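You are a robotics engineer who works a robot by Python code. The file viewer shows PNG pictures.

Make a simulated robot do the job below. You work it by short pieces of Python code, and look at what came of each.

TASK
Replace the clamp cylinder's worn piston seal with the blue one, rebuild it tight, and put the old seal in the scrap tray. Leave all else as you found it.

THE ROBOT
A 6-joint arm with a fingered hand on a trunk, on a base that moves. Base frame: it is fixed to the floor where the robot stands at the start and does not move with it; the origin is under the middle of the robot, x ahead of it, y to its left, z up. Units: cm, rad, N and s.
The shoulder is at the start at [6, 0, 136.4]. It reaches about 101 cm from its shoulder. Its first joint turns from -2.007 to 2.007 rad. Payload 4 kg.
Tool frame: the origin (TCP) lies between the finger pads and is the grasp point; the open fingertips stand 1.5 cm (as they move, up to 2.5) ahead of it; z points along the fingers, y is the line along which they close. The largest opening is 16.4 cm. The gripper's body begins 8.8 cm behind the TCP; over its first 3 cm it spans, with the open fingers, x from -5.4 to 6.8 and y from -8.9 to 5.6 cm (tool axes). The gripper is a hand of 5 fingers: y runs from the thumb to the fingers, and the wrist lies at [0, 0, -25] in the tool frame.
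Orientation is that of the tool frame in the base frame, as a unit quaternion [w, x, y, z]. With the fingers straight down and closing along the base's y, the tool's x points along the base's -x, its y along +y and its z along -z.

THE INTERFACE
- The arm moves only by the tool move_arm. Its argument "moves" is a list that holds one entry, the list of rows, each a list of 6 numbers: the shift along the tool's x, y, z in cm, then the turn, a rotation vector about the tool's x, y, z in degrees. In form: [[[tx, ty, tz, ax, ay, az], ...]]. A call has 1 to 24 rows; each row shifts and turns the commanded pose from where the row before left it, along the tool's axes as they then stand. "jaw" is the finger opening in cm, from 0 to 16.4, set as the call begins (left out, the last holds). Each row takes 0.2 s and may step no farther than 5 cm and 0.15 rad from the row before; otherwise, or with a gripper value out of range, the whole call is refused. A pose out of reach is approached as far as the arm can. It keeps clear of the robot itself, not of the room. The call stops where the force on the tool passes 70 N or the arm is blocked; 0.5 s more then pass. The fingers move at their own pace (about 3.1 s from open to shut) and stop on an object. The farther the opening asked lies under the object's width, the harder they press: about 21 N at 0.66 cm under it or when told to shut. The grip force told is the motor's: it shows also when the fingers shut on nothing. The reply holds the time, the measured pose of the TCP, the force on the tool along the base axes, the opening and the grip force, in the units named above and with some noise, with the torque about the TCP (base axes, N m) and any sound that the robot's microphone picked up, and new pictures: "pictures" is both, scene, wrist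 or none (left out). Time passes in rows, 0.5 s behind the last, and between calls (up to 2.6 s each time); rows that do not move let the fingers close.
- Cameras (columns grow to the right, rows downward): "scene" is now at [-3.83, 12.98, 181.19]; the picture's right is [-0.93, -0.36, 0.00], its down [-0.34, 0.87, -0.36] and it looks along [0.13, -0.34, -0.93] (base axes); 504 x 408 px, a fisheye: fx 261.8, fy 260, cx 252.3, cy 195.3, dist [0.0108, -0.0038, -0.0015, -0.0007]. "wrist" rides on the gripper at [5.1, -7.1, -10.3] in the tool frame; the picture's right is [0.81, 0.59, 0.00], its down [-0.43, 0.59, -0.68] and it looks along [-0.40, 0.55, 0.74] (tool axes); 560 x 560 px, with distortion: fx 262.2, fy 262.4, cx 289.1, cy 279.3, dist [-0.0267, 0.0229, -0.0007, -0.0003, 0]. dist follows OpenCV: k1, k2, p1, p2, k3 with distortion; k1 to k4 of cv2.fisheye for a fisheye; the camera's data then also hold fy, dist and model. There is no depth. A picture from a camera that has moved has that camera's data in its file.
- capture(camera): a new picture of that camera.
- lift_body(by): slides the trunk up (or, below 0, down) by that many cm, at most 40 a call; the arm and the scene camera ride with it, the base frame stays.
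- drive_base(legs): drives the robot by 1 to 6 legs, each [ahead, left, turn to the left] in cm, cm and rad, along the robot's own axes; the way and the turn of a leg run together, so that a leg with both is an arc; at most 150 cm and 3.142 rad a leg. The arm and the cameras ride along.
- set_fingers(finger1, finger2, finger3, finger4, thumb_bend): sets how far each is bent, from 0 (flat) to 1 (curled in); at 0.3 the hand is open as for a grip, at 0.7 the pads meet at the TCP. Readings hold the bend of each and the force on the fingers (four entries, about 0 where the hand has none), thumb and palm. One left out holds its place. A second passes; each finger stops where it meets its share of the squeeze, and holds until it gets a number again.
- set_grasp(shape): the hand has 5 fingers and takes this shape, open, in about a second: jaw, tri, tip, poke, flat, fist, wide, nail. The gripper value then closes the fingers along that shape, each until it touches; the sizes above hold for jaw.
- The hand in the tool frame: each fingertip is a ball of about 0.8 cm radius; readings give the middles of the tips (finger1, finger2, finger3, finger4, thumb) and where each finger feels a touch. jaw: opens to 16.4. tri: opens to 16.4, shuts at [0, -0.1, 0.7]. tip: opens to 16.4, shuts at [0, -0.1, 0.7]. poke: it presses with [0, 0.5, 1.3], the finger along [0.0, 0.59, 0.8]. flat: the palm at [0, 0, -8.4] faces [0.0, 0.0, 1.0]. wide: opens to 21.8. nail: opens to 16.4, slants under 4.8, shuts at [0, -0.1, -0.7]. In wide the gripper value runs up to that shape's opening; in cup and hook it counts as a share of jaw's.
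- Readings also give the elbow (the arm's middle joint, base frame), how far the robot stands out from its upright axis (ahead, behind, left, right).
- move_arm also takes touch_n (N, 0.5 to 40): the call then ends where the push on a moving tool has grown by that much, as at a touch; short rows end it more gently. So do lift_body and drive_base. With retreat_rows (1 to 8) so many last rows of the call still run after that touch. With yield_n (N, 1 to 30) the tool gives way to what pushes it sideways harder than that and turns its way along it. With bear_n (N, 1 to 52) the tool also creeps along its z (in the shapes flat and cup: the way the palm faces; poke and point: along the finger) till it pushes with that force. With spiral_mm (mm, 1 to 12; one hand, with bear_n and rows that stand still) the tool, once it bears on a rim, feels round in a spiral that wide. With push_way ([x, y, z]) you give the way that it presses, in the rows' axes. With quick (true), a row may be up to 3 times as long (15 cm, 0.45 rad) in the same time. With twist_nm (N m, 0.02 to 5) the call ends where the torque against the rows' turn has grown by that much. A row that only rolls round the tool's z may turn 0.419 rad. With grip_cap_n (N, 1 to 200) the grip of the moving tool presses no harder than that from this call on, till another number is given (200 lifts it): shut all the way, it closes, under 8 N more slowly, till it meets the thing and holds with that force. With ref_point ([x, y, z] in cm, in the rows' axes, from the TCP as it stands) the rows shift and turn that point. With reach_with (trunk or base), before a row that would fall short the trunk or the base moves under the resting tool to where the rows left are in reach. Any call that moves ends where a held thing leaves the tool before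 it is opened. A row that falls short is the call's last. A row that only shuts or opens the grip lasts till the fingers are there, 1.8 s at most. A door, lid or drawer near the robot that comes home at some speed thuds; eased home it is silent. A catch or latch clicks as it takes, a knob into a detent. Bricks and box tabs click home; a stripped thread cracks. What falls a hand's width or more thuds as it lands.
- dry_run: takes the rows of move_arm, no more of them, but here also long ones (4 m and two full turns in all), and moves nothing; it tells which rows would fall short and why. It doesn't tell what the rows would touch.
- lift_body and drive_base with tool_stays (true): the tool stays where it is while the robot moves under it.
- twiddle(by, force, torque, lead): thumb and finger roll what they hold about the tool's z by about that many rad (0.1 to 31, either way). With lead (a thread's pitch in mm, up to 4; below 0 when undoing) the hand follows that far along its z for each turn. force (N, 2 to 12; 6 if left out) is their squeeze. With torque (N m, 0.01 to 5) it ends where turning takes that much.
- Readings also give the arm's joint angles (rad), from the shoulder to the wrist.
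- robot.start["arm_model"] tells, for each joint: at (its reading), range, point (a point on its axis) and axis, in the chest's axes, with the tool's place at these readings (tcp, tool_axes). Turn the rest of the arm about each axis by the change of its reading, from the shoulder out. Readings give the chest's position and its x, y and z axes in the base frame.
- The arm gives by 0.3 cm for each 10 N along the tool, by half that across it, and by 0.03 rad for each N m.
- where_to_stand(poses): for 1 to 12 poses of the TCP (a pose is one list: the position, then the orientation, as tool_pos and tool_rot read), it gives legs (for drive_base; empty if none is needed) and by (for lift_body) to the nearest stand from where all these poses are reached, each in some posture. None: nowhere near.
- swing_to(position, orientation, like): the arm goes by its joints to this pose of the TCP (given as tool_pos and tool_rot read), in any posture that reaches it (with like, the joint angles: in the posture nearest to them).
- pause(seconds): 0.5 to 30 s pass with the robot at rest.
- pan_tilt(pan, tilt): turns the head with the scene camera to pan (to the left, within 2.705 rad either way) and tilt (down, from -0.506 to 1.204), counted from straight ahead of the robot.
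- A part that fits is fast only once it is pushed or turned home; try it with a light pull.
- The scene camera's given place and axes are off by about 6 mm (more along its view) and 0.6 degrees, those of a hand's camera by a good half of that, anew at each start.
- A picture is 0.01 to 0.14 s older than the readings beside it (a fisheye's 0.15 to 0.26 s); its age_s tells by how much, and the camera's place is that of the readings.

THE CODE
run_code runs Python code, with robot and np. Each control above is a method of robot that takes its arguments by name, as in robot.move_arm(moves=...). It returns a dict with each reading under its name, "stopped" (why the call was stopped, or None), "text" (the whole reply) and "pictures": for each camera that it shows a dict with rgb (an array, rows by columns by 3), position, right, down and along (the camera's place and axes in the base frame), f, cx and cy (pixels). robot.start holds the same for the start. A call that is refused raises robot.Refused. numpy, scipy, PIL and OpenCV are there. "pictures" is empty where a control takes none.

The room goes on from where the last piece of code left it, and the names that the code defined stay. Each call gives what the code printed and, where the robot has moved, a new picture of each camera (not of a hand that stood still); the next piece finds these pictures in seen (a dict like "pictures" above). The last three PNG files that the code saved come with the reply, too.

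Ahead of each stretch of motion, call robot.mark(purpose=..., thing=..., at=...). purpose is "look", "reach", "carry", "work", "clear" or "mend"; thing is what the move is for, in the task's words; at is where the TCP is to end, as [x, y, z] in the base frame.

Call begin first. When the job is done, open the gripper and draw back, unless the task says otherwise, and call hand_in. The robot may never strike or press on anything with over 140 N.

Request:
begin()

```text
The code runs in /workdir/runs/start0.
time_s: 0.0
tool_pos: [25.35, -40.59, 105.81]
tool_rot: [0.0, 0.0, 1.0, 0.0]
force: [-0.5, 0.4, -0.2]
moment: [-0.01, -0.03, 0.03]
grip_width: 16.4
grasp_force: 0.0
shape: jaw
bend: [0.3, 0.3, 0.3, 0.3, 0.3]
finger forces: [0.1, 0.1, 0.1, 0.0, 0.1, 0.0]
fingertips: [[8.51, -2.77, 0.71], [5.3, 7.3, 0.71], [-5.27, 7.33, 0.72], [-8.54, -2.77, 0.72], [-0.02, -9.05, 0.68]]
joint angles: [1.127, 0.552, 0.0, 2.082, 0.0, 0.506, -2.698]
elbow: [15.28, -19.78, 164.52]
trunk travel left (down, up): [-89.2, 9.8]
robot x, y, heading: [0.49, -0.26, -0.003]
stands out: [35.0, 30.8, 30.8, 50.5]
chest position: [0.07, -0.09, 136.34]
chest axes: [[1.0, 0.0, -0.0004], [0.0, 1.0, 0.0008], [0.0004, -0.0008, 1.0]]
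head pan, tilt: [-1.201, 1.201]
at 0 s; pictures: scene, wrist
```

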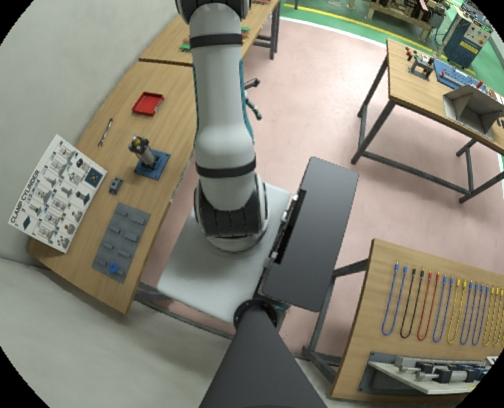

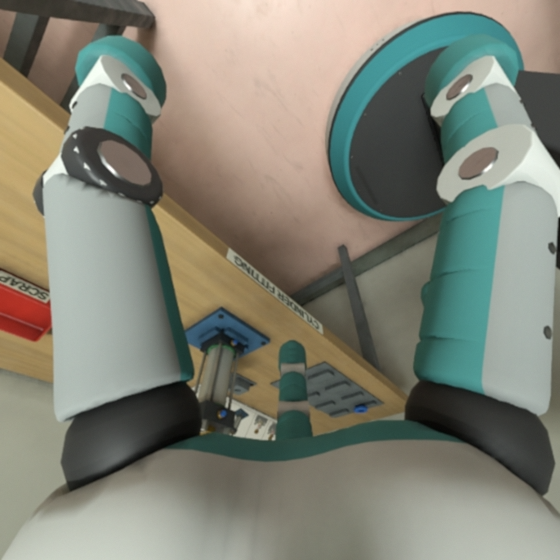

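```python
import os, json
s=robot.start
for k,v in s.items():
    if k!='pictures': print(k, v if k!='text' else '')
for c,p in s['pictures'].items():
    print(c,{k:(v if k!='rgb' else v.shape) for k,v in p.items()})
print(os.getcwd(), os.listdir('.'))
print([m for m in dir(robot) if not m.startswith('_')])
```

```text
stopped None
text 
time_s 0.0
tool_pos [25.35, -40.59, 105.81]
tool_rot [0.0, 0.0, 1.0, 0.0]
force [-0.5, 0.4, -0.2]
moment [-0.01, -0.03, 0.03]
grip_width 16.4
grasp_force 0.0
shape jaw
bend [0.3, 0.3, 0.3, 0.3, 0.3]
finger forces [0.1, 0.1, 0.1, 0.0, 0.1, 0.0]
fingertips [[8.51, -2.77, 0.71], [5.3, 7.3, 0.71], [-5.27, 7.33, 0.72], [-8.54, -2.77, 0.72], [-0.02, -9.05, 0.68]]
joint angles [1.127, 0.552, 0.0, 2.082, 0.0, 0.506, -2.698]
elbow [15.28, -19.78, 164.52]
trunk travel left (down, up) [-89.2, 9.8]
robot x, y, heading [0.49, -0.26, -0.003]
stands out [35.0, 30.8, 30.8, 50.5]
chest position [0.07, -0.09, 136.34]
chest axes [[1.0, 0.0, -0.0004], [0.0, 1.0, 0.0008], [0.0004, -0.0008, 1.0]]
head pan, tilt [-1.201, 1.201]
arm_model {'at': [1.12731, 0.55187, 0.0, 2.0827, -0.00017, 0.50684, -2.69793], 'range': [[-1.95477, 1.95477], [-0.31416, 2.70526], [0.0, 0.0], [0.03491, 2.56563], [-2.86234, 2.86234], [-1.41372, 1.41372], [-3.00197, 3.00197]], 'point': [[5.95, 0.1, -9.96], [5.94, 0.11, 0.04], [8.32, -4.89, 9.05], [15.29, -19.57, 28.05], [19.45, -28.32, 18.64], [25.19, -40.4, -5.38], [25.19, -40.41, -12.38]], 'axis': [[0.0004, -0.0008, -1.0], [0.9032, 0.4291, 0.0], [0.0, 0.0, 0.0], [0.9032, 0.4291, 0.0], [0.2087, -0.4393, -0.8738], [0.9032, 0.4292, 0.0], [0.0004, -0.0009, -1.0]], 'slides': [False, False, False, False, False, False, False], 'tcp': [25.2, -40.42, -30.38], 'tool_axes': [[-1.0, 0.0, -0.0004], [0.0, 1.0, -0.0009], [0.0004, -0.0009, -1.0]]}
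scene {'position': array([ -3.83,  12.98, 181.19]), 'right': array([-9.324e-01, -3.615e-01,  1.000e-04]), 'down': array([-0.3371,  0.8693, -0.3615]), 'along': array([ 0.1306, -0.3371, -0.9324]), 'f': 261.8, 'cx': 252.3, 'cy': 195.3, 'fy': 260.0, 'dist': array([ 0.0108, -0.0038, -0.0015, -0.0007]), 'model': 'fisheye', 'age_s': 0.166, 'rgb': (408, 504, 3)}
wrist {'position': array([ 20.18, -47.68, 116.11]), 'right': array([-8.085e-01,  5.885e-01,  4.000e-04]), 'down': array([0.4328, 0.5943, 0.6779]), 'along': array([ 0.3987,  0.5482, -0.7352]), 'f': 262.2, 'cx': 289.1, 'cy': 279.3, 'fy': 262.4, 'dist': array([-0.0267,  0.0229, -0.0007, -0.0003,  0.    ]), 'model': 'radial', 'age_s': 0.04, 'rgb': (560, 560, 3)}
/workdir/runs/start0 ['now.json', '.link', '.new', '.mark', '.shown', 'printed.txt', 'pics']
['Refused', 'start']
at 0 s; pictures: none, as the robot has not moved
```

```python
import cv2
from PIL import Image
from scipy.spatial.transform import Rotation as Rot
def save(img,name,scale=1,crop=None):
    if crop is not None:
        x0,y0,x1,y1=crop; img=img[y0:y1,x0:x1]
    im=Image.fromarray(np.ascontiguousarray(img))
    if scale!=1: im=im.resize((int(im.width*scale),int(im.height*scale)),Image.BICUBIC)
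    im.save(name)
def ray(p,u,v):
    K=np.array([[p['f'],0,p['cx']],[0,p.get('fy',p['f']),p['cy']],[0,0,1.]])
    pt=np.array([[[u,v]]],float)
    if p['model']=='fisheye': n=cv2.fisheye.undistortPoints(pt,K,np.array(p['dist'],float))[0,0]
    else: n=cv2.undistortPointsIter(pt,K,np.array(p['dist'],float),None,None,(3,50,1e-9))[0,0]
    d=n[0]*np.array(p['right'])+n[1]*np.array(p['down'])+np.array(p['along'])
    return np.array(p['position'],float), d/np.linalg.norm(d)
def onz(p,u,v,z):
    o,d=ray(p,u,v); return o+d*(z-o[2])/d[2]
def proj(p,P):
    P=np.atleast_2d(np.array(P,float))-np.array(p['position'])
    c=np.stack([P@np.array(p['right']),P@np.array(p['down']),P@np.array(p['along'])],1)
    K=np.array([[p['f'],0,p['cx']],[0,p.get('fy',p['f']),p['cy']],[0,0,1.]])
    if p['model']=='fisheye': uv=cv2.fisheye.projectPoints(c[None],np.zeros(3),np.zeros(3),K,np.array(p['dist'],float))[0][0]
    else: uv=cv2.projectPoints(c,np.zeros(3),np.zeros(3),K,np.array(p['dist'],float))[0][:,0]
    return uv
def tri(obs):
    A=np.zeros((3,3));b=np.zeros(3)
    rs=[ray(*o) for o in obs]
    for o,d in rs:
        M=np.eye(3)-np.outer(d,d);A+=M;b+=M@o
    X=np.linalg.solve(A,b)
    return X,[round(float(np.linalg.norm(np.cross(X-o,d))),2) for o,d in rs]
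P0=robot.start['pictures']
save(P0['scene']['rgb'],'a.png',5,(0,60,220,330))
save(P0['wrist']['rgb'],'b.png',4,(150,280,420,450))
for n,(u,v) in dict(cyl=(152,165),tray=(148,104),mat=(121,242),card=(58,192),wrench=(105,132),edge1=(125,314),edge2=(196,145)).items():
    print(n,onz(P0['scene'],u,v,75).round(1),onz(P0['scene'],u,v,90).round(1))
print(tri([(P0['scene'],152,165),(P0['wrist'],228,333)]))
print(tri([(P0['scene'],114,269),(P0['wrist'],361,409)]))
```

```text
cyl [ 61.8 -22.6  75. ] [ 52.5 -17.6  90. ]
tray [ 86. -56.  75.] [ 73.3 -46.3  90. ]
mat [57.5 16.7 75. ] [48.8 16.2 90. ]
card [109.1  10.5  75. ] [93.1 10.9 90. ]
wrench [101.3 -31.3  75. ] [ 86.5 -25.   90. ]
edge1 [41.6 44.6 75. ] [35.2 40.1 90. ]
edge2 [ 46.  -40.1  75. ] [ 39.  -32.6  90. ]
(array([ 55.9706897 , -19.46181356,  84.52295569]), [0.03, 0.03])
(array([49.04721998, 27.36585618, 86.36868281]), [0.29, 0.29])
at 0 s; pictures: a.png, b.png
```

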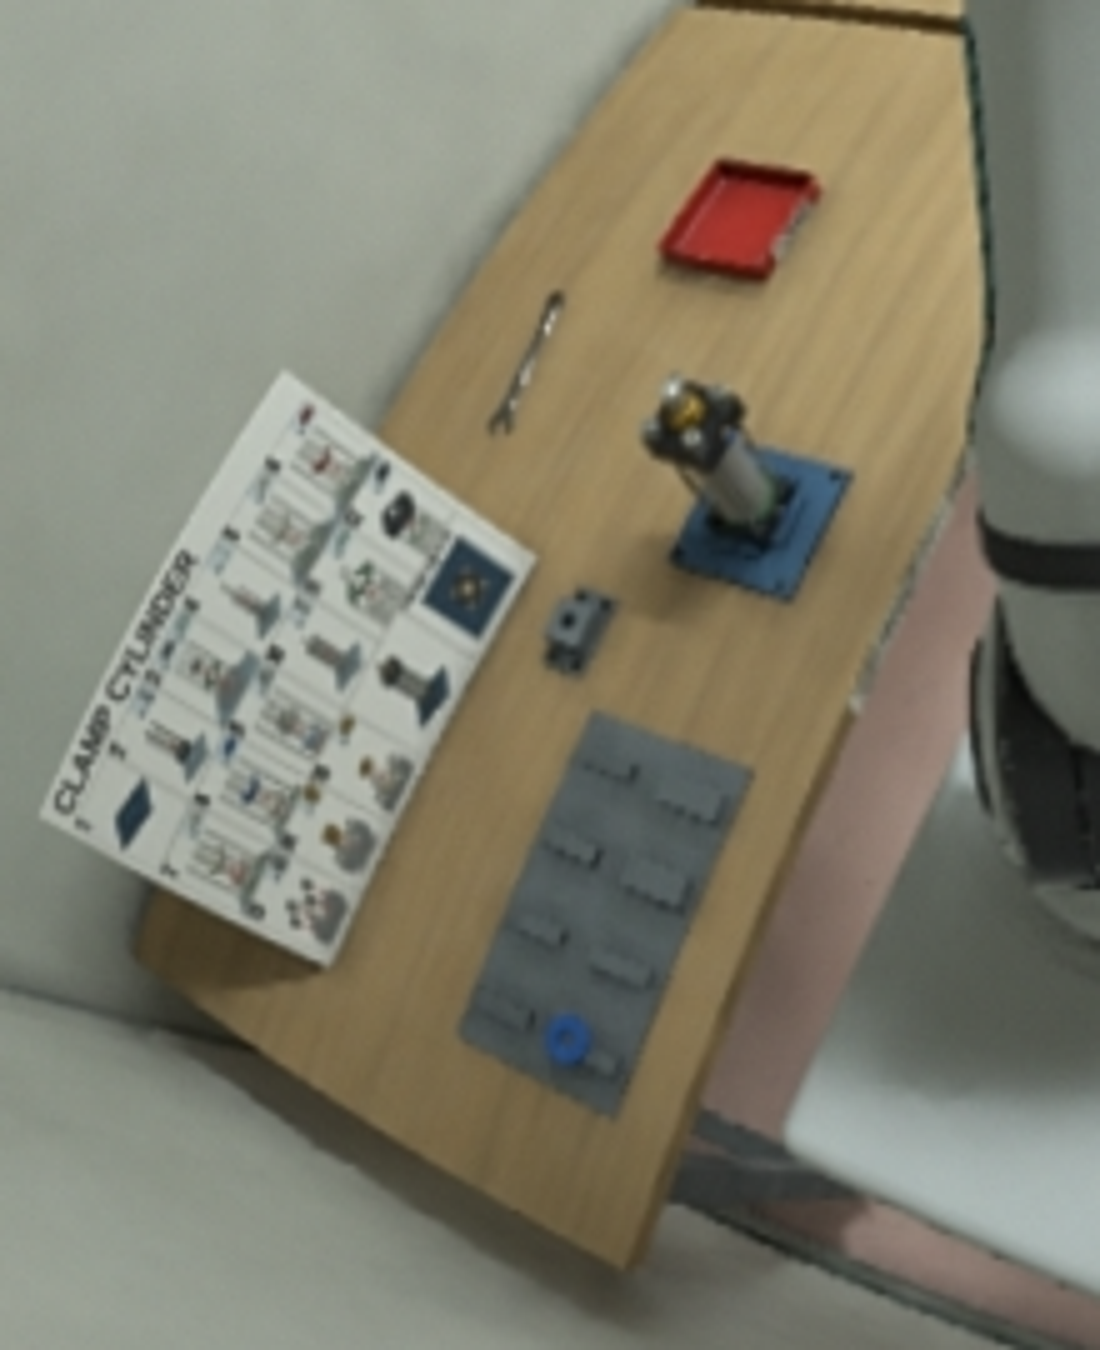

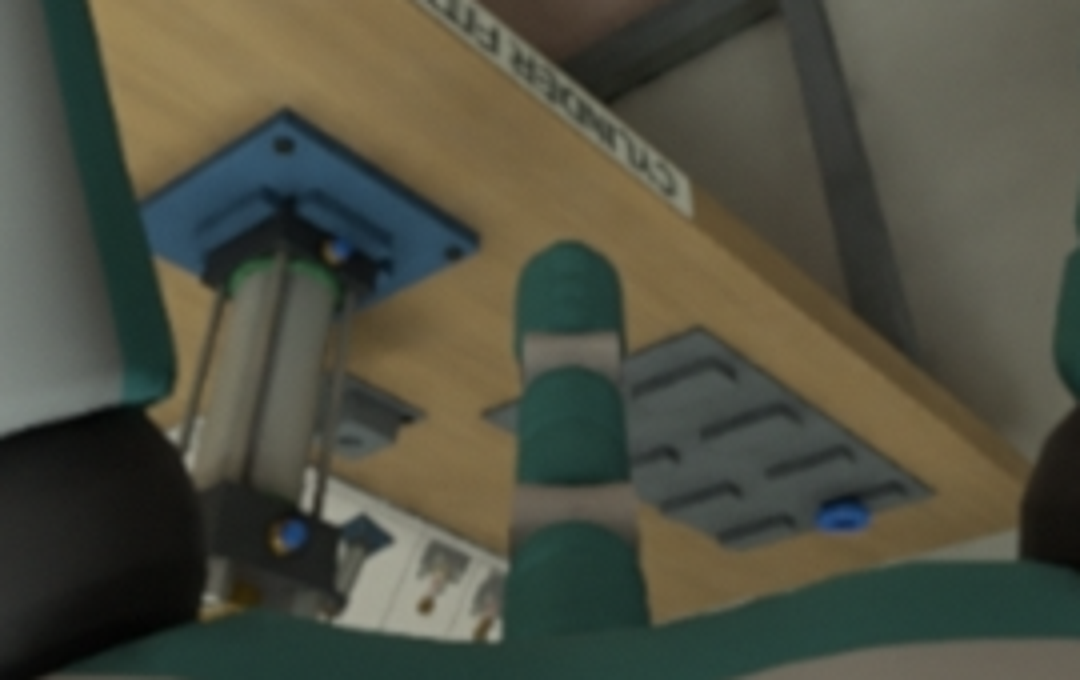

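```python
robot.mark(purpose="look",thing="clamp cylinder and its card",at=[25.35,-40.59,105.81])
r=robot.pan_tilt(pan=0.0,tilt=0.85)
print(r['text'])
S1=r['pictures']['scene']
print({k:v for k,v in S1.items() if k!='rgb'})
save(S1['rgb'],'a.png',3)
```

```text
time_s: 1.8
tool_pos: [25.36, -40.58, 105.84]
tool_rot: [-0.001, 0.0, 1.0, 0.001]
force: [-0.6, -0.5, -0.4]
moment: [-0.01, -0.03, 0.01]
grip_width: 16.4
grasp_force: 0.1
shape: jaw
bend: [0.3, 0.3, 0.3, 0.3, 0.3]
finger forces: [0.0, 0.0, 0.0, 0.0, 0.0, 0.0]
fingertips: [[8.51, -2.77, 0.71], [5.3, 7.3, 0.71], [-5.27, 7.33, 0.72], [-8.54, -2.77, 0.72], [-0.02, -9.05, 0.68]]
joint angles: [1.127, 0.552, 0.0, 2.082, 0.0, 0.508, -2.698]
elbow: [15.28, -19.78, 164.52]
trunk travel left (down, up): [-89.2, 9.8]
robot x, y, heading: [0.49, -0.26, -0.003]
stands out: [35.0, 30.8, 30.8, 50.5]
chest position: [0.07, -0.09, 136.34]
chest axes: [[1.0, 0.0, -0.0005], [0.0, 1.0, 0.0008], [0.0005, -0.0008, 1.0]]
head pan, tilt: [-0.002, 0.848]
{'position': array([  2.29,  18.39, 183.68]), 'right': array([-1.5e-03, -1.0e+00, -8.0e-04]), 'down': array([-0.7509,  0.0017, -0.6604]), 'along': array([ 6.604e-01, -4.000e-04, -7.509e-01]), 'f': 261.8, 'cx': 252.3, 'cy': 195.3, 'fy': 260.0, 'dist': array([ 0.0108, -0.0038, -0.0015, -0.0007]), 'model': 'fisheye', 'age_s': 0.164}
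at 2 s; pictures: scene, wrist, a.png
```

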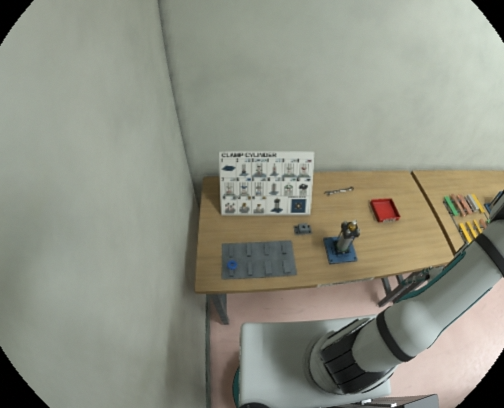

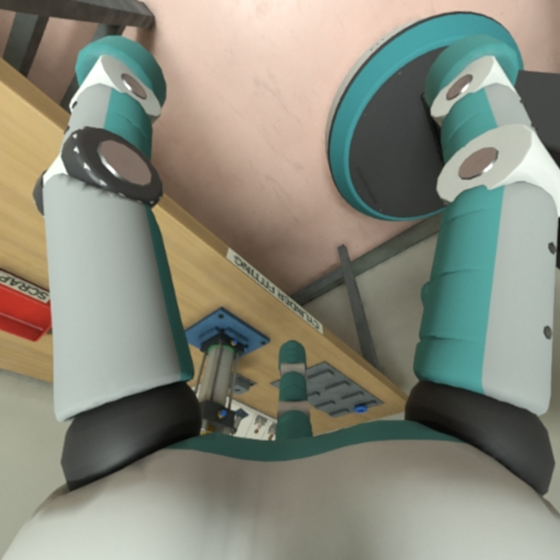

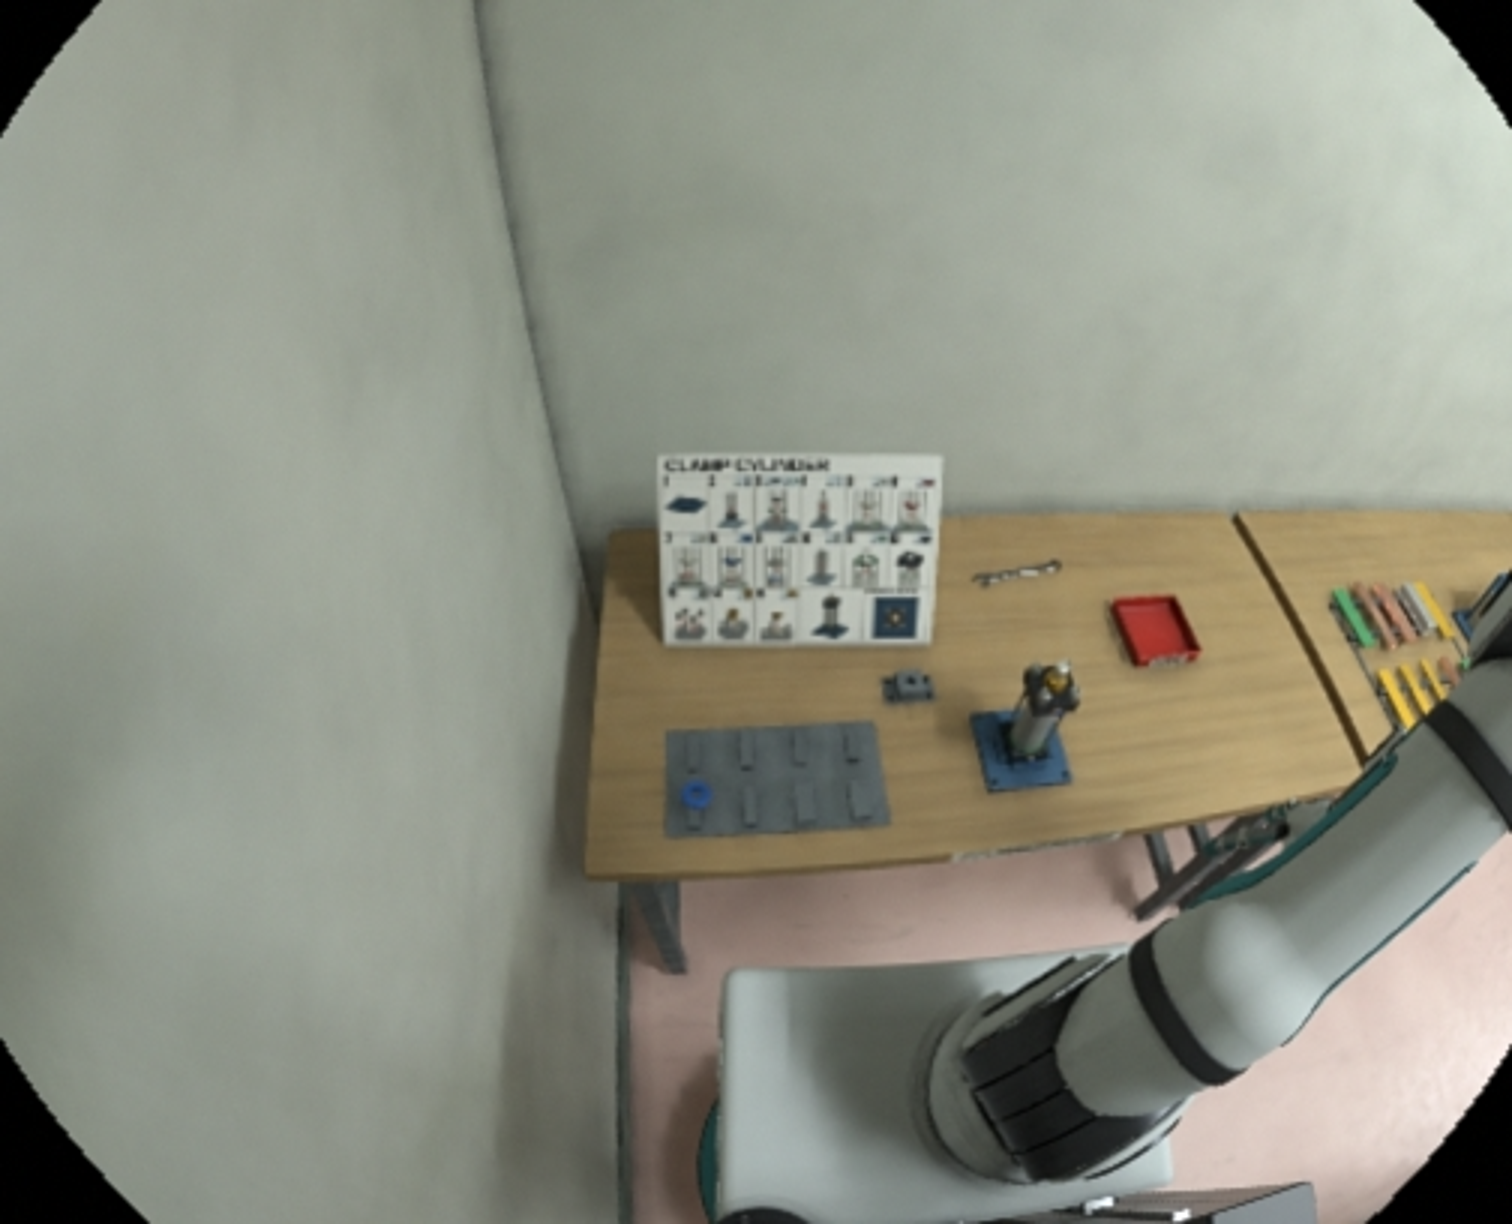

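```python
def cap(cam,n=6):
    ps=[robot.capture(camera=cam) for i in range(n)]
    ps=[(q['pictures'][cam] if 'pictures' in q else q) for q in ps]
    p=dict(ps[-1]); 
    p['rgb']=np.mean([q['rgb'].astype(float) for q in ps],0).round().astype(np.uint8)
    for k in ('position','right','down','along'):
        p[k]=np.mean([np.array(q[k],float) for q in ps],0)
    return p
S1=cap('scene',8)
save(S1['rgb'],'a.png',12,(214,146,320,220))
save(S1['rgb'],'b.png',8,(214,180,410,285))
```

```text
at 2 s; pictures: a.png, b.png
```

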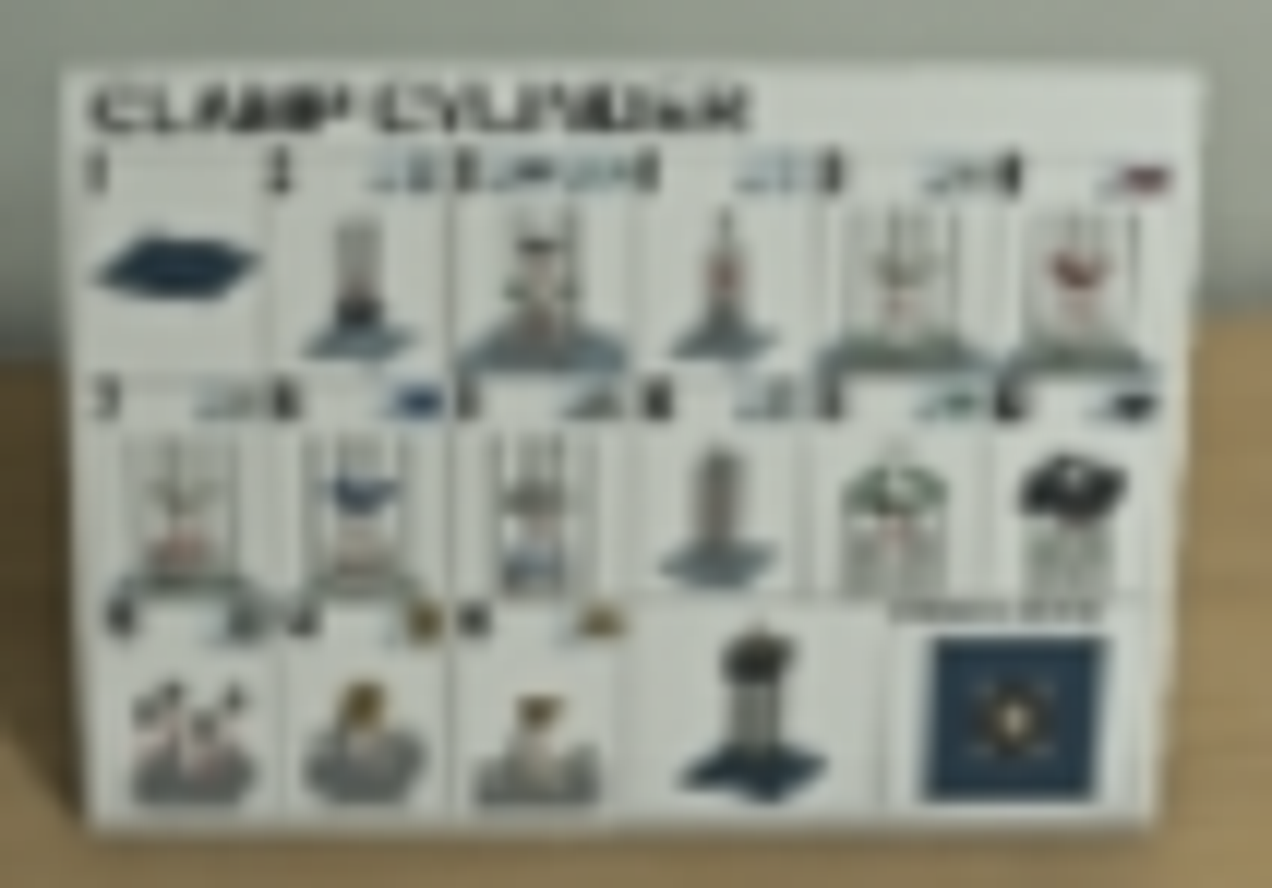

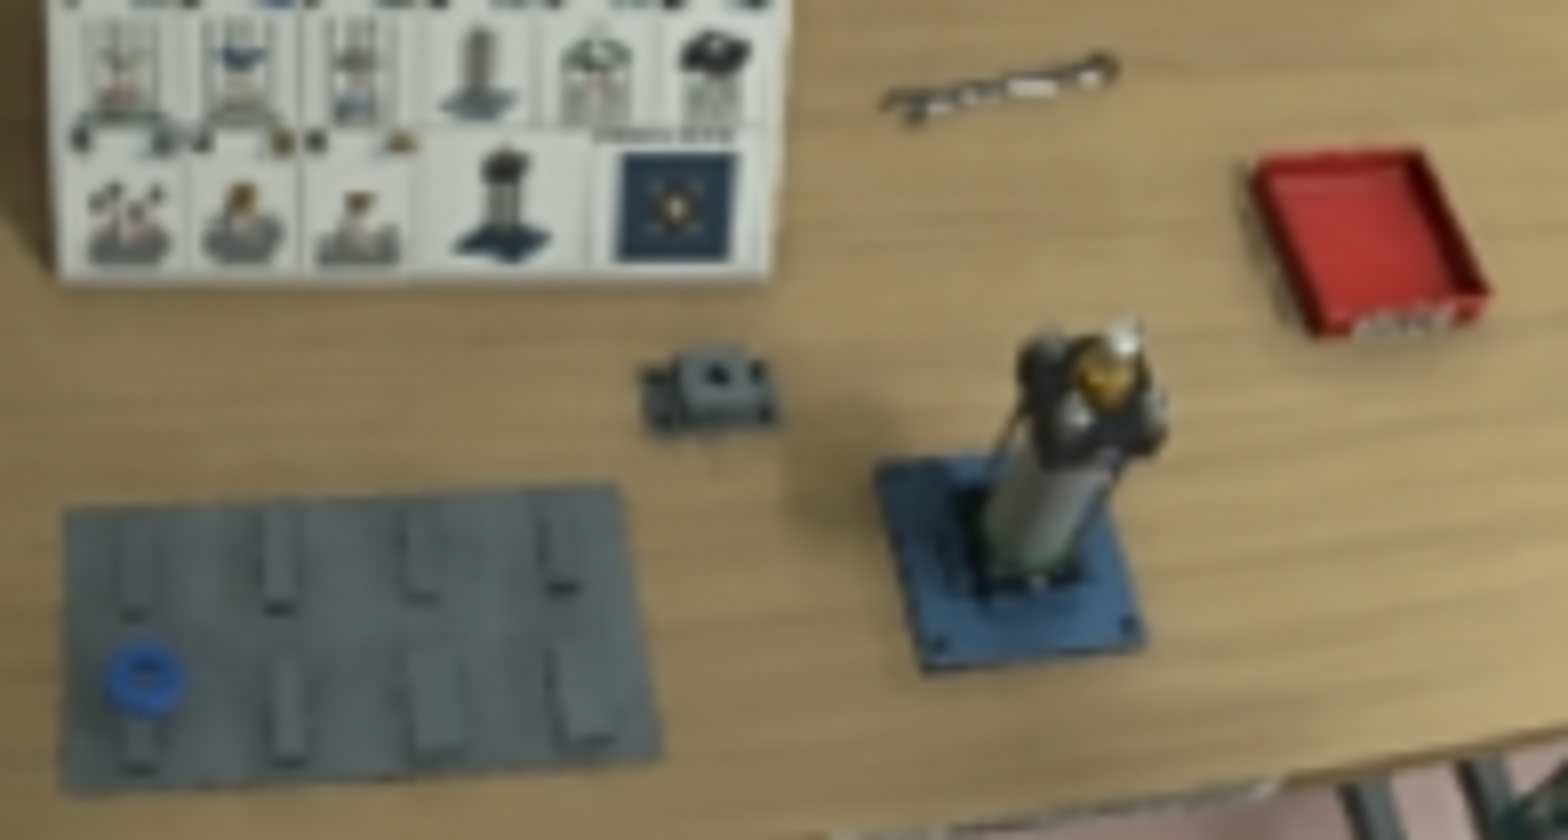

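```python
A=P0['scene'];W0=P0['wrist']
def a5(x,y): return (x/5-0.4,60+y/5-0.4)
def w4(x,y): return (150+x/4-0.375,280+y/4-0.375)
def s8(x,y): return (214+x/8-0.44,180+y/8-0.44)
def s12(x,y): return (214+x/12-0.46,146+y/12-0.46)
pts={'plate near right':[(A,*a5(851,470)),(W0,*w4(287,110)),(S1,*s8(1147,648))],
'plate near left':[(A,*a5(791,602)),(W0,*w4(479,240)),(S1,*s8(924,672))],
'mat near right':[(A,*a5(754,770)),(W0,*w4(699,327)),(S1,*s8(664,757))],
'mat near left':[(A,*a5(615,1117)),(W0,*w4(935,492)),(S1,*s8(60,795))],
'mat far right':[(A,*a5(590,712)),(W0,*w4(483,413)),(S1,*s8(620,484))],
'blue':[(A,*a5(568,1040)),(W0,*w4(843,516)),(S1,*s8(146,678))],
'holder':[(A,*a5(570,620)),(W0,*w4(350,440)),(S1,*s8(717,374))],
'top':[(A,*a5(683,407)),(W0,*w4(238,600)),(S1,*s8(1104,378))],
'card bl':[(A,*a5(328,966)),(S1,*s12(88,830))],
'card br':[(A,*a5(537,555)),(S1,*s12(1160,826))],
'card tl':[(A,*a5(40,822)),(S1,*s12(60,68))],
'card tr':[(A,*a5(284,370)),(S1,*s12(1205,68))]}
for k,o in pts.items():
    X,e=tri(o);print(k,X.round(1),e)
am=robot.start['arm_model']
def fk(q,chest=np.array([0.07,-0.09,136.34])):
    T=np.eye(4)
    for i in range(7):
        a=np.array(am['axis'][i]);
        if np.linalg.norm(a)<.5: continue
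        R=Rot.from_rotvec(a/np.linalg.norm(a)*(q[i]-am['at'][i])).as_matrix();p=np.array(am['point'][i])
        M=np.eye(4);M[:3,:3]=R;M[:3,3]=p-R@p;T=T@M
    return T[:3,:3]@np.array(am['tcp'])+T[:3,3]+chest, T[:3,:3]@np.array(am['tool_axes']).T
from scipy.optimize import least_squares
def ik(p,R,q0=None,chest=np.array([0.07,-0.09,136.34])):
    q0=np.array(am['at'] if q0 is None else q0,float);idx=[0,1,3,4,5,6]
    lo=np.array([am['range'][i][0] for i in idx]);hi=np.array([am['range'][i][1] for i in idx])
    def f(x):
        q=q0.copy();q[idx]=x;a,b=fk(q,chest)
        return np.r_[a-p,30*Rot.from_matrix(b@R.T).as_rotvec()]
    s=least_squares(f,np.clip(q0[idx],lo+1e-4,hi-1e-4),bounds=(lo,hi));q=q0.copy();q[idx]=s.x
    return q.round(2),round(float(np.linalg.norm(s.fun)),2)
def Rdown(psi): return Rot.from_euler('z',psi,degrees=True).as_matrix()@np.diag([-1.,1,-1])
for zc in (146,136.3,126,116):
  for p in ([56,-19,106],[56,-19,130],[56,-19,90],[49,27,86],[76,-48,88]):
    print(zc,p,ik(np.array(p,float),Rdown(-54),chest=np.array([0,0,zc])))
```

```text
plate near right [ 50.1 -26.8  85.9] [0.05, 0.12, 0.17]
plate near left [ 49.5 -13.9  85.5] [0.43, 0.14, 0.29]
mat near right [45.3  0.5 85.2] [0.32, 0.02, 0.33]
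mat near left [43.7 31.  84.9] [0.2, 0.05, 0.24]
mat far right [62.1  1.6 85.2] [0.29, 0.17, 0.4]
blue [49.5 26.9 86.6] [0.26, 0.16, 0.42]
holder [67.5 -4.4 87.6] [0.4, 0.1, 0.48]
top [ 56.2 -19.9 103. ] [0.29, 0.78, 0.49]
card bl [78.1 33.6 83.1] [0.14, 0.14]
card br [77.6 -9.6 83.6] [0.22, 0.22]
card tl [ 95.8  34.2 107.8] [0.5, 0.5]
card tr [ 96.9 -10.4 107.1] [0.49, 0.49]
146 [56, -19, 106] (array([ 0.36,  0.92,  0.  ,  1.71,  0.  ,  0.51, -0.99]), 0.0)
146 [56, -19, 130] (array([ 0.36,  0.45,  0.  ,  1.76,  0.  ,  0.93, -0.99]), 0.0)
146 [56, -19, 90] (array([ 0.36,  1.32,  0.  ,  1.45,  0.  ,  0.38, -0.99]), 0.0)
146 [49, 27, 86] (array([-0.56,  1.39,  0.  ,  1.46,  0.  ,  0.29, -0.07]), 0.0)
146 [76, -48, 88] (array([ 0.6 ,  1.86,  0.  ,  0.21,  0.  ,  0.85, -1.23]), 12.19)
136.3 [56, -19, 106] (array([ 0.36,  0.71,  0.  ,  1.78,  0.  ,  0.66, -0.99]), 0.0)
136.3 [56, -19, 130] (array([ 0.36,  0.33,  0.  ,  1.67,  0.  ,  1.14, -0.99]), 0.0)
136.3 [56, -19, 90] (array([ 0.36,  1.07,  0.  ,  1.63,  0.  ,  0.44, -0.99]), 0.0)
136.3 [49, 27, 86] (array([-0.56,  1.13,  0.  ,  1.67,  0.  ,  0.34, -0.07]), 0.0)
136.3 [76, -48, 88] (array([ 0.6 ,  1.75,  0.  ,  0.21,  0.  ,  1.  , -1.23]), 9.51)
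126 [56, -19, 106] (array([ 0.36,  0.51,  0.  ,  1.78,  0.  ,  0.85, -0.99]), 0.0)
126 [56, -19, 130] (array([ 0.37,  0.27,  0.  ,  1.5 ,  0.  ,  1.38, -0.99]), 0.0)
126 [56, -19, 90] (array([ 0.36,  0.83,  0.  ,  1.75,  0.  ,  0.57, -0.99]), 0.0)
126 [49, 27, 86] (array([-0.56,  0.88,  0.  ,  1.81,  0.  ,  0.45, -0.07]), 0.0)
126 [76, -48, 88] (array([ 0.6 ,  1.62,  0.  ,  0.21,  0.  ,  1.15, -1.23]), 7.68)
116 [56, -19, 106] (array([ 0.36,  0.37,  0.  ,  1.71,  0.  ,  1.06, -0.99]), 0.0)
116 [56, -19, 130] (array([ 0.37,  0.16,  0.  ,  1.45,  0.  ,  1.41, -0.99]), 4.25)
116 [56, -19, 90] (array([ 0.36,  0.62,  0.  ,  1.79,  0.  ,  0.73, -0.99]), 0.0)
116 [49, 27, 86] (array([-0.56,  0.65,  0.  ,  1.88,  0.  ,  0.61, -0.07]), 0.0)
116 [76, -48, 88] (array([ 0.6 ,  1.5 ,  0.  ,  0.21,  0.  ,  1.29, -1.23]), 6.88)
at 2 s; pictures: none, as the robot has not moved
```

```python
robot.mark(purpose="look",thing="clamp cylinder's card",at=[68,12,110])
r=robot.set_grasp(shape="tip")
print(r['text'])
```

```text
time_s: 2.7
tool_pos: [25.36, -40.58, 105.84]
tool_rot: [-0.001, 0.0, 1.0, 0.001]
force: [-0.4, 0.5, 0.9]
moment: [-0.03, -0.01, -0.02]
grip_width: 16.4
grasp_force: 0.1
shape: tip
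bend: [0.0, 0.3, 0.3, 0.0, 0.21]
finger forces: [0.1, 0.2, 0.0, 0.1, 0.0, 0.0]
fingertips: [[11.16, -3.58, -0.92], [5.3, 7.3, 0.71], [-5.27, 7.33, 0.72], [-11.13, -3.65, -0.83], [-0.02, -9.05, 0.68]]
joint angles: [1.127, 0.552, 0.0, 2.082, 0.0, 0.508, -2.698]
elbow: [15.28, -19.78, 164.52]
trunk travel left (down, up): [-89.2, 9.8]
robot x, y, heading: [0.49, -0.26, -0.003]
stands out: [37.7, 30.8, 30.8, 50.5]
chest position: [0.07, -0.09, 136.34]
chest axes: [[1.0, 0.0, -0.0005], [0.0, 1.0, 0.0008], [0.0005, -0.0008, 1.0]]
head pan, tilt: [-0.002, 0.848]
at 3 s; pictures: scene, wrist
```

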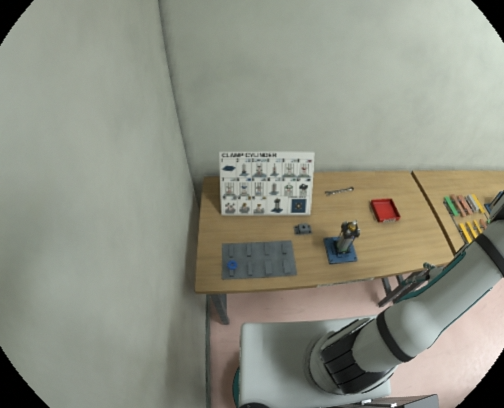

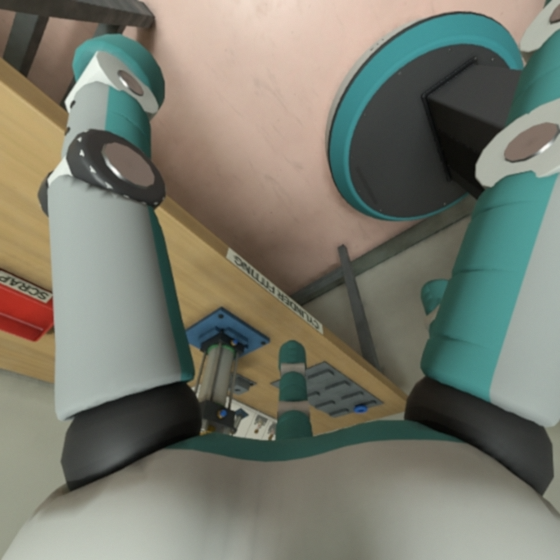

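```python
from scipy.spatial.transform import Slerp
ST={'r':r}
def Rq(q): return Rot.from_quat([q[1],q[2],q[3],q[0]]).as_matrix()
def pose():
    r=ST['r']; return np.array(r['tool_pos'],float),Rq(r['tool_rot'])
def short(r):
    keys=['time_s','tool_pos','tool_rot','force','moment','grip_width','grasp_force','finger forces','stopped']
    print(' | '.join(f"{k}={r.get(k)}" for k in keys))
    for l in r['text'].split('\n'):
        k=l.split(':')[0]
        if k not in robot.start and l.strip(): print('   >>',l)
def rows_from(poses,start=None):
    p,R=pose() if start is None else start
    rows=[]
    for p2,R2 in poses:
        rows.append([*map(float,R.T@(p2-p)),*map(float,np.degrees(Rot.from_matrix(R.T@R2).as_rotvec()))]);p,R=p2,R2
    return rows
def plan(wps,v=4.0,w=0.13,blend=4.0,ease=True,nmin=1):
    p0,R0=pose()
    P=[p0]+[np.array(a[0],float) for a in wps];Rs=[R0]
    for a in wps: Rs.append(Rs[-1] if a[1] is None else a[1])
    sl=Slerp(np.arange(len(P)),Rot.from_matrix(np.array(Rs)))
    pts=[];ts=[]
    def lin(t):
        i=min(int(t),len(P)-2);return P[i]+(P[i+1]-P[i])*(t-i)
    L=[max(np.linalg.norm(P[i+1]-P[i]),1e-6) for i in range(len(P)-1)]
    T=np.linspace(0,len(P)-1,200*(len(P)-1)+1)
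    for t in T:
        x=lin(t);k=int(round(t))
        if 0<k<len(P)-1:
            b=min(blend,L[k-1]/2,L[k]/2);t0=k-b/L[k-1];t1=k+b/L[k]
            if t0<t<t1:
                u=0.5*(t-t0)/(k-t0) if t<k else 0.5+0.5*(t-k)/(t1-k)
                x=(1-u)**2*lin(t0)+2*u*(1-u)*P[k]+u*u*lin(t1)
        pts.append(x)
    pts=np.array(pts);RR=sl(T)
    ds=np.maximum(np.linalg.norm(np.diff(pts,axis=0),axis=1)/v,(RR[:-1].inv()*RR[1:]).magnitude()/w)+1e-9
    S=np.r_[0,np.cumsum(ds)]
    if ease and S[-1]>1.2:
        n=max(int(np.ceil(S[-1]+1.0)),nmin);wt=np.ones(n);wt[0]=0.55;wt[-1]=0.45
    else:
        n=max(int(np.ceil(S[-1])),nmin);wt=np.ones(n)
    ss=np.cumsum(wt)/wt.sum()*S[-1]
    tt=np.clip(np.interp(ss,S,T),0,len(P)-1)
    return [(np.array([np.interp(s,S,pts[:,j]) for j in range(3)]),sl(t).as_matrix()) for s,t in zip(ss,tt)]
def go(wps,v=4.0,w=0.13,blend=4.0,ease=True,nmin=1,still=0,quiet=False,**kw):
    rows=rows_from(plan(wps,v,w,blend,ease,nmin))+[[0.]*6]*still
    while rows:
        r=robot.move_arm(moves=[rows[:24]],**kw);ST['r']=r;rows=rows[24:]
        if r['stopped']: break
    if not quiet: short(r)
    return r
def dry(wps,**kw):
    rows=rows_from(plan(wps,**kw));print(len(rows),'rows');print(robot.dry_run(moves=[rows[:24]])['text'])
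# camera in tool frame
p_,R_=np.array(robot.start['tool_pos']),Rq(robot.start['tool_rot'])
Ct=R_.T@(W0['position']-p_);CR=R_.T@np.stack([W0['right'],W0['down'],W0['along']],1)
print(Ct,CR)
def wcam(p,R):
    d=dict(W0);d['position']=np.array(p)+R@Ct;M=R@CR;d['right'],d['down'],d['along']=M.T;return d
R=Rot.from_euler('y',-24,degrees=True).as_matrix()@Rdown(-54)
c=wcam([0,0,0],R);o,d=ray(c,310,195);print(o,d)
pc=np.array([85.5,12,97])-31*d-o;print(pc)
print(proj(wcam(pc,R),[[76,33,85],[76,-9,85],[94,33,109],[94,-9,109]]))
print(ik(pc,R))
dry([([45,-12,120],Rot.from_euler('y',-12,degrees=True).as_matrix()@Rdown(-30)),(pc,R)],blend=15)
```

```text
[  5.17  -7.09 -10.3 ] [[ 8.085e-01 -4.328e-01 -3.987e-01]
 [ 5.885e-01  5.943e-01  5.482e-01]
 [-4.000e-04 -6.779e-01  7.352e-01]]
[-12.20554806   0.01522042   5.84049355] [ 0.75066138  0.07579551 -0.65632502]
[ 74.4350452    9.63511862 111.50558199]
[[535.25811099  22.60409348]
 [ 94.6442967   26.48327427]
 [476.13823506 318.42197683]
 [139.62049913 318.79400465]]
(array([-0.16,  0.76,  0.  ,  1.57, -0.17,  0.4 , -0.32]), 0.0)
20 rows
every row is in reach
fingertips at the last pose, as now bent (base frame): [[65.3, 16.6, 108.6], [77.1, 18.3, 112.1], [82.8, 9.7, 114.7], [77.2, -1.4, 114.0], [67.9, 4.4, 108.0]]
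at 3 s; pictures: scene, wrist
```

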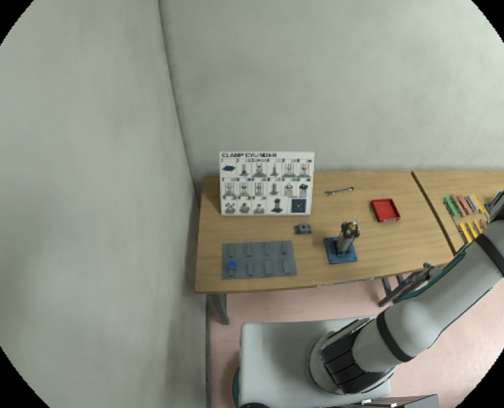

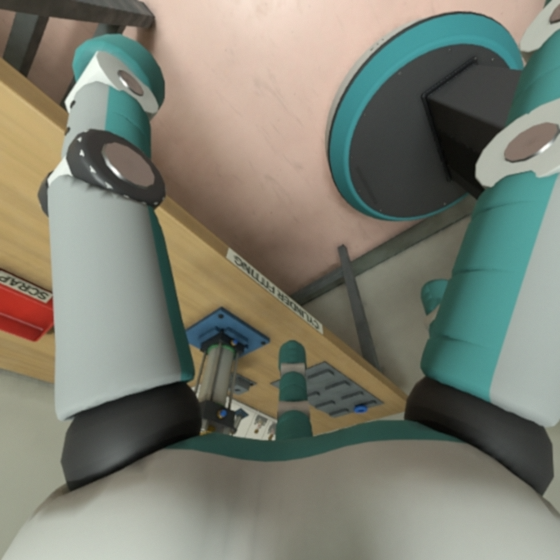

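```python
Rc=R.copy();pc=np.array([74.5,14.5,111.5])
robot.mark(purpose="look",thing="clamp cylinder's card",at=list(pc))
go([([43,-12,120],Rot.from_euler('y',-12,degrees=True).as_matrix()@Rdown(-30)),(pc,Rc)],blend=15,v=4.5)
W1=cap('wrist',6)
save(W1['rgb'][::-1,::-1],'a.png',4,(50,200,410,560))
```

```text
time_s=7.7 | tool_pos=[74.53, 14.59, 111.64] | tool_rot=[0.187, 0.444, 0.872, 0.091] | force=[0.1, 0.3, -0.1] | moment=[0.01, 0.02, -0.01] | grip_width=16.36 | grasp_force=0.1 | finger forces=[0.0, 0.0, 0.0, 0.0, 0.1, 0.0] | stopped=None
   >> joints allow a turn about the tool's z of: [3.142, -2.793]
at 8 s; pictures: scene, wrist, a.png
```

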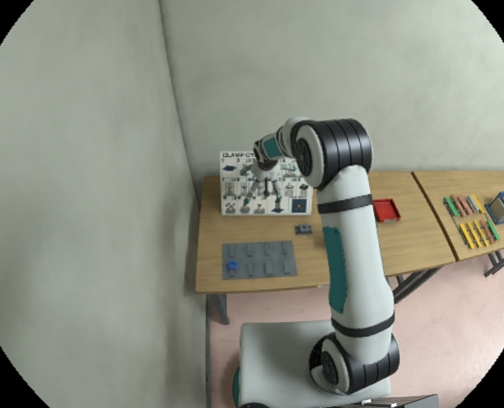

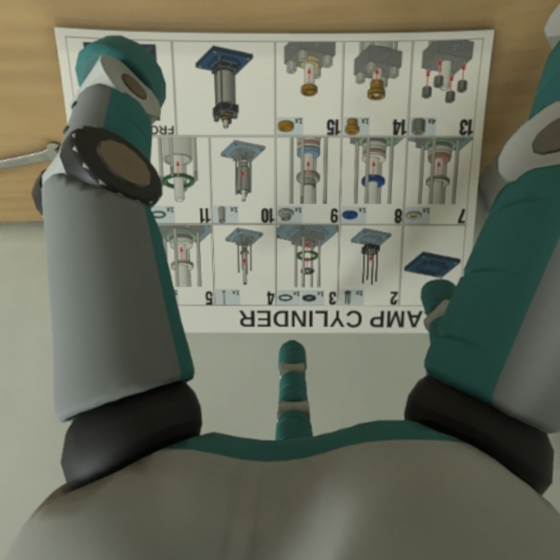

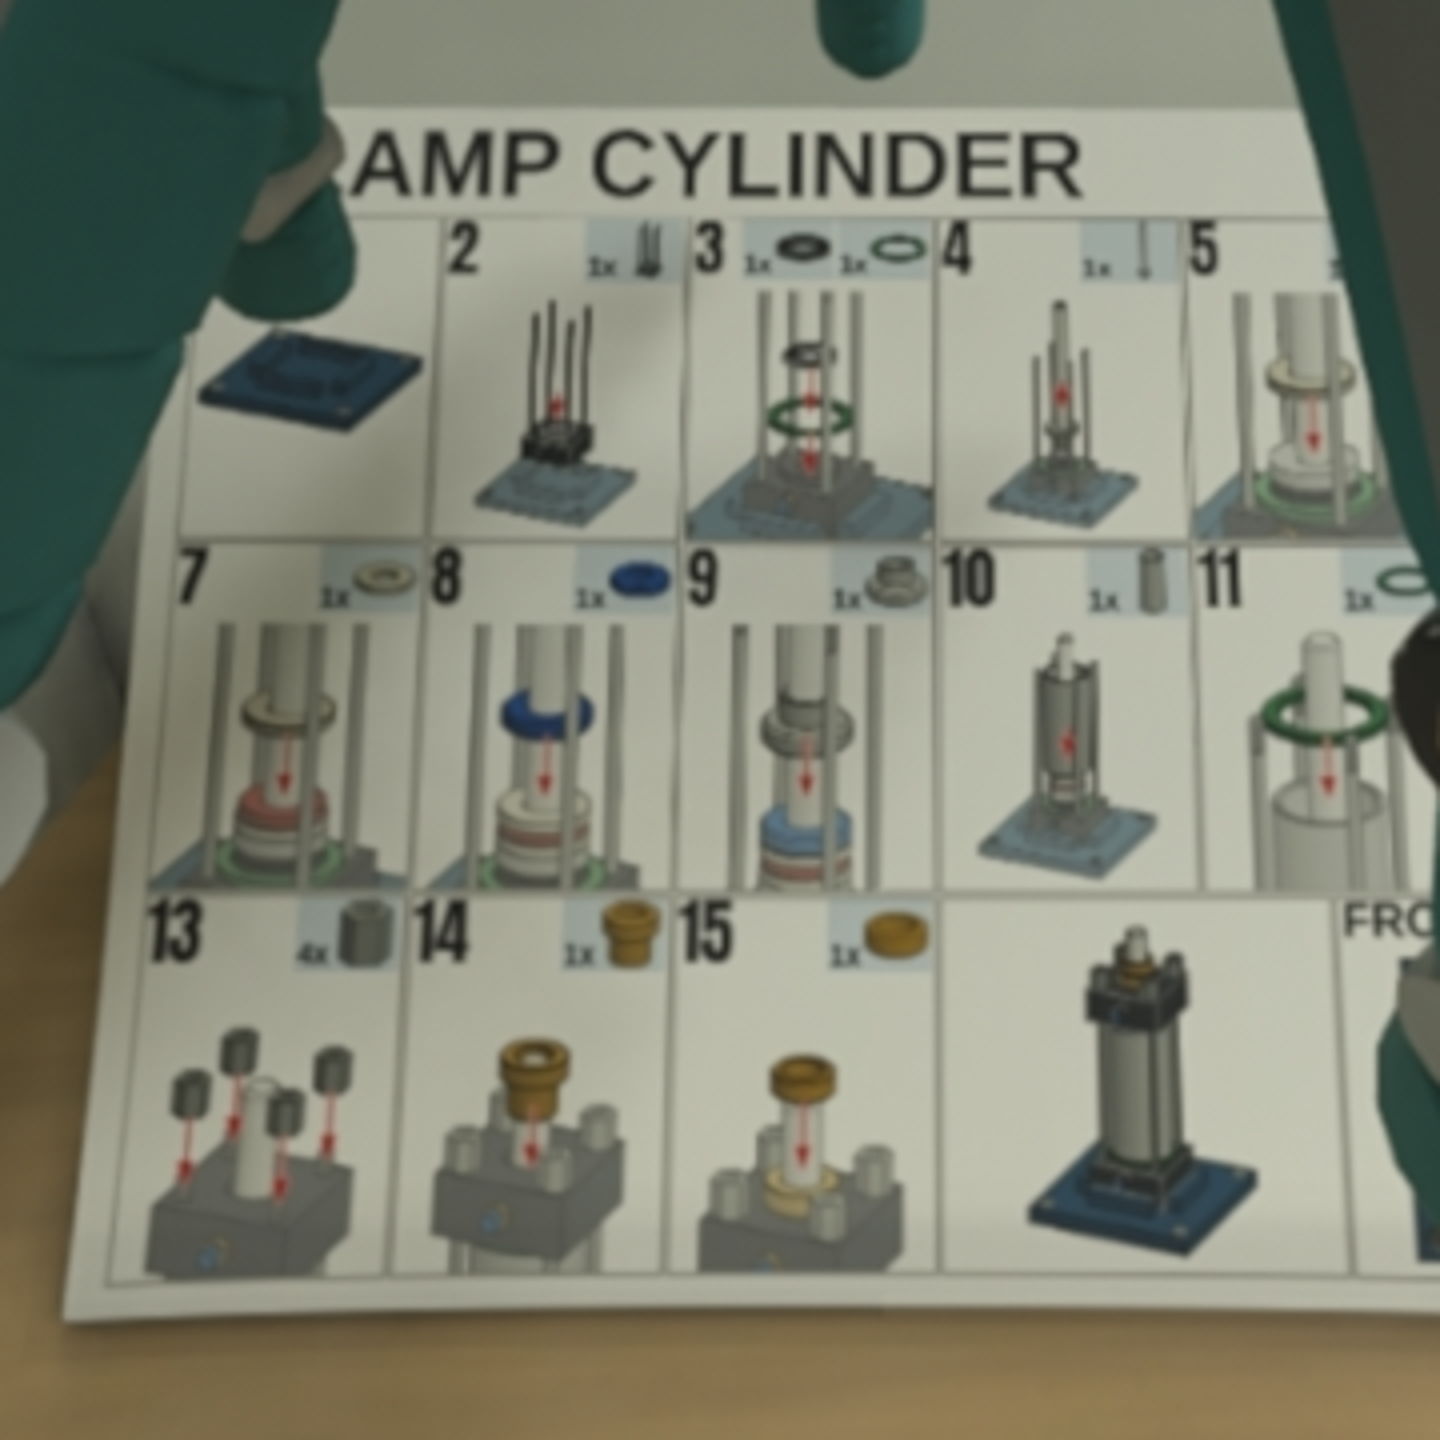

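```python
W1=cap('wrist',12)
def sharp(img,s=1.2,a=1.0):
    f=img.astype(np.float32);b=cv2.GaussianBlur(f,(0,0),s);return np.clip(f+a*(f-b),0,255).astype(np.uint8)
def show(img,name,scale,crop,flip=True,gam=0.8,a=1.0):
    x0,y0,x1,y1=crop;im=sharp(img,a=a)[y0:y1,x0:x1]
    im=(255*(im/255.)**gam).astype(np.uint8)
    if flip: im=im[::-1,::-1]
    im=cv2.resize(np.ascontiguousarray(im),None,fx=scale,fy=scale,interpolation=cv2.INTER_LANCZOS4);Image.fromarray(im).save(name)
show(W1['rgb'],'a.png',8,(270,35,480,140))
show(W1['rgb'],'b.png',8,(150,130,350,310))
show(W1['rgb'],'c.png',12,(175,35,275,140))
```

```text
at 8 s; pictures: a.png, b.png, c.png
```

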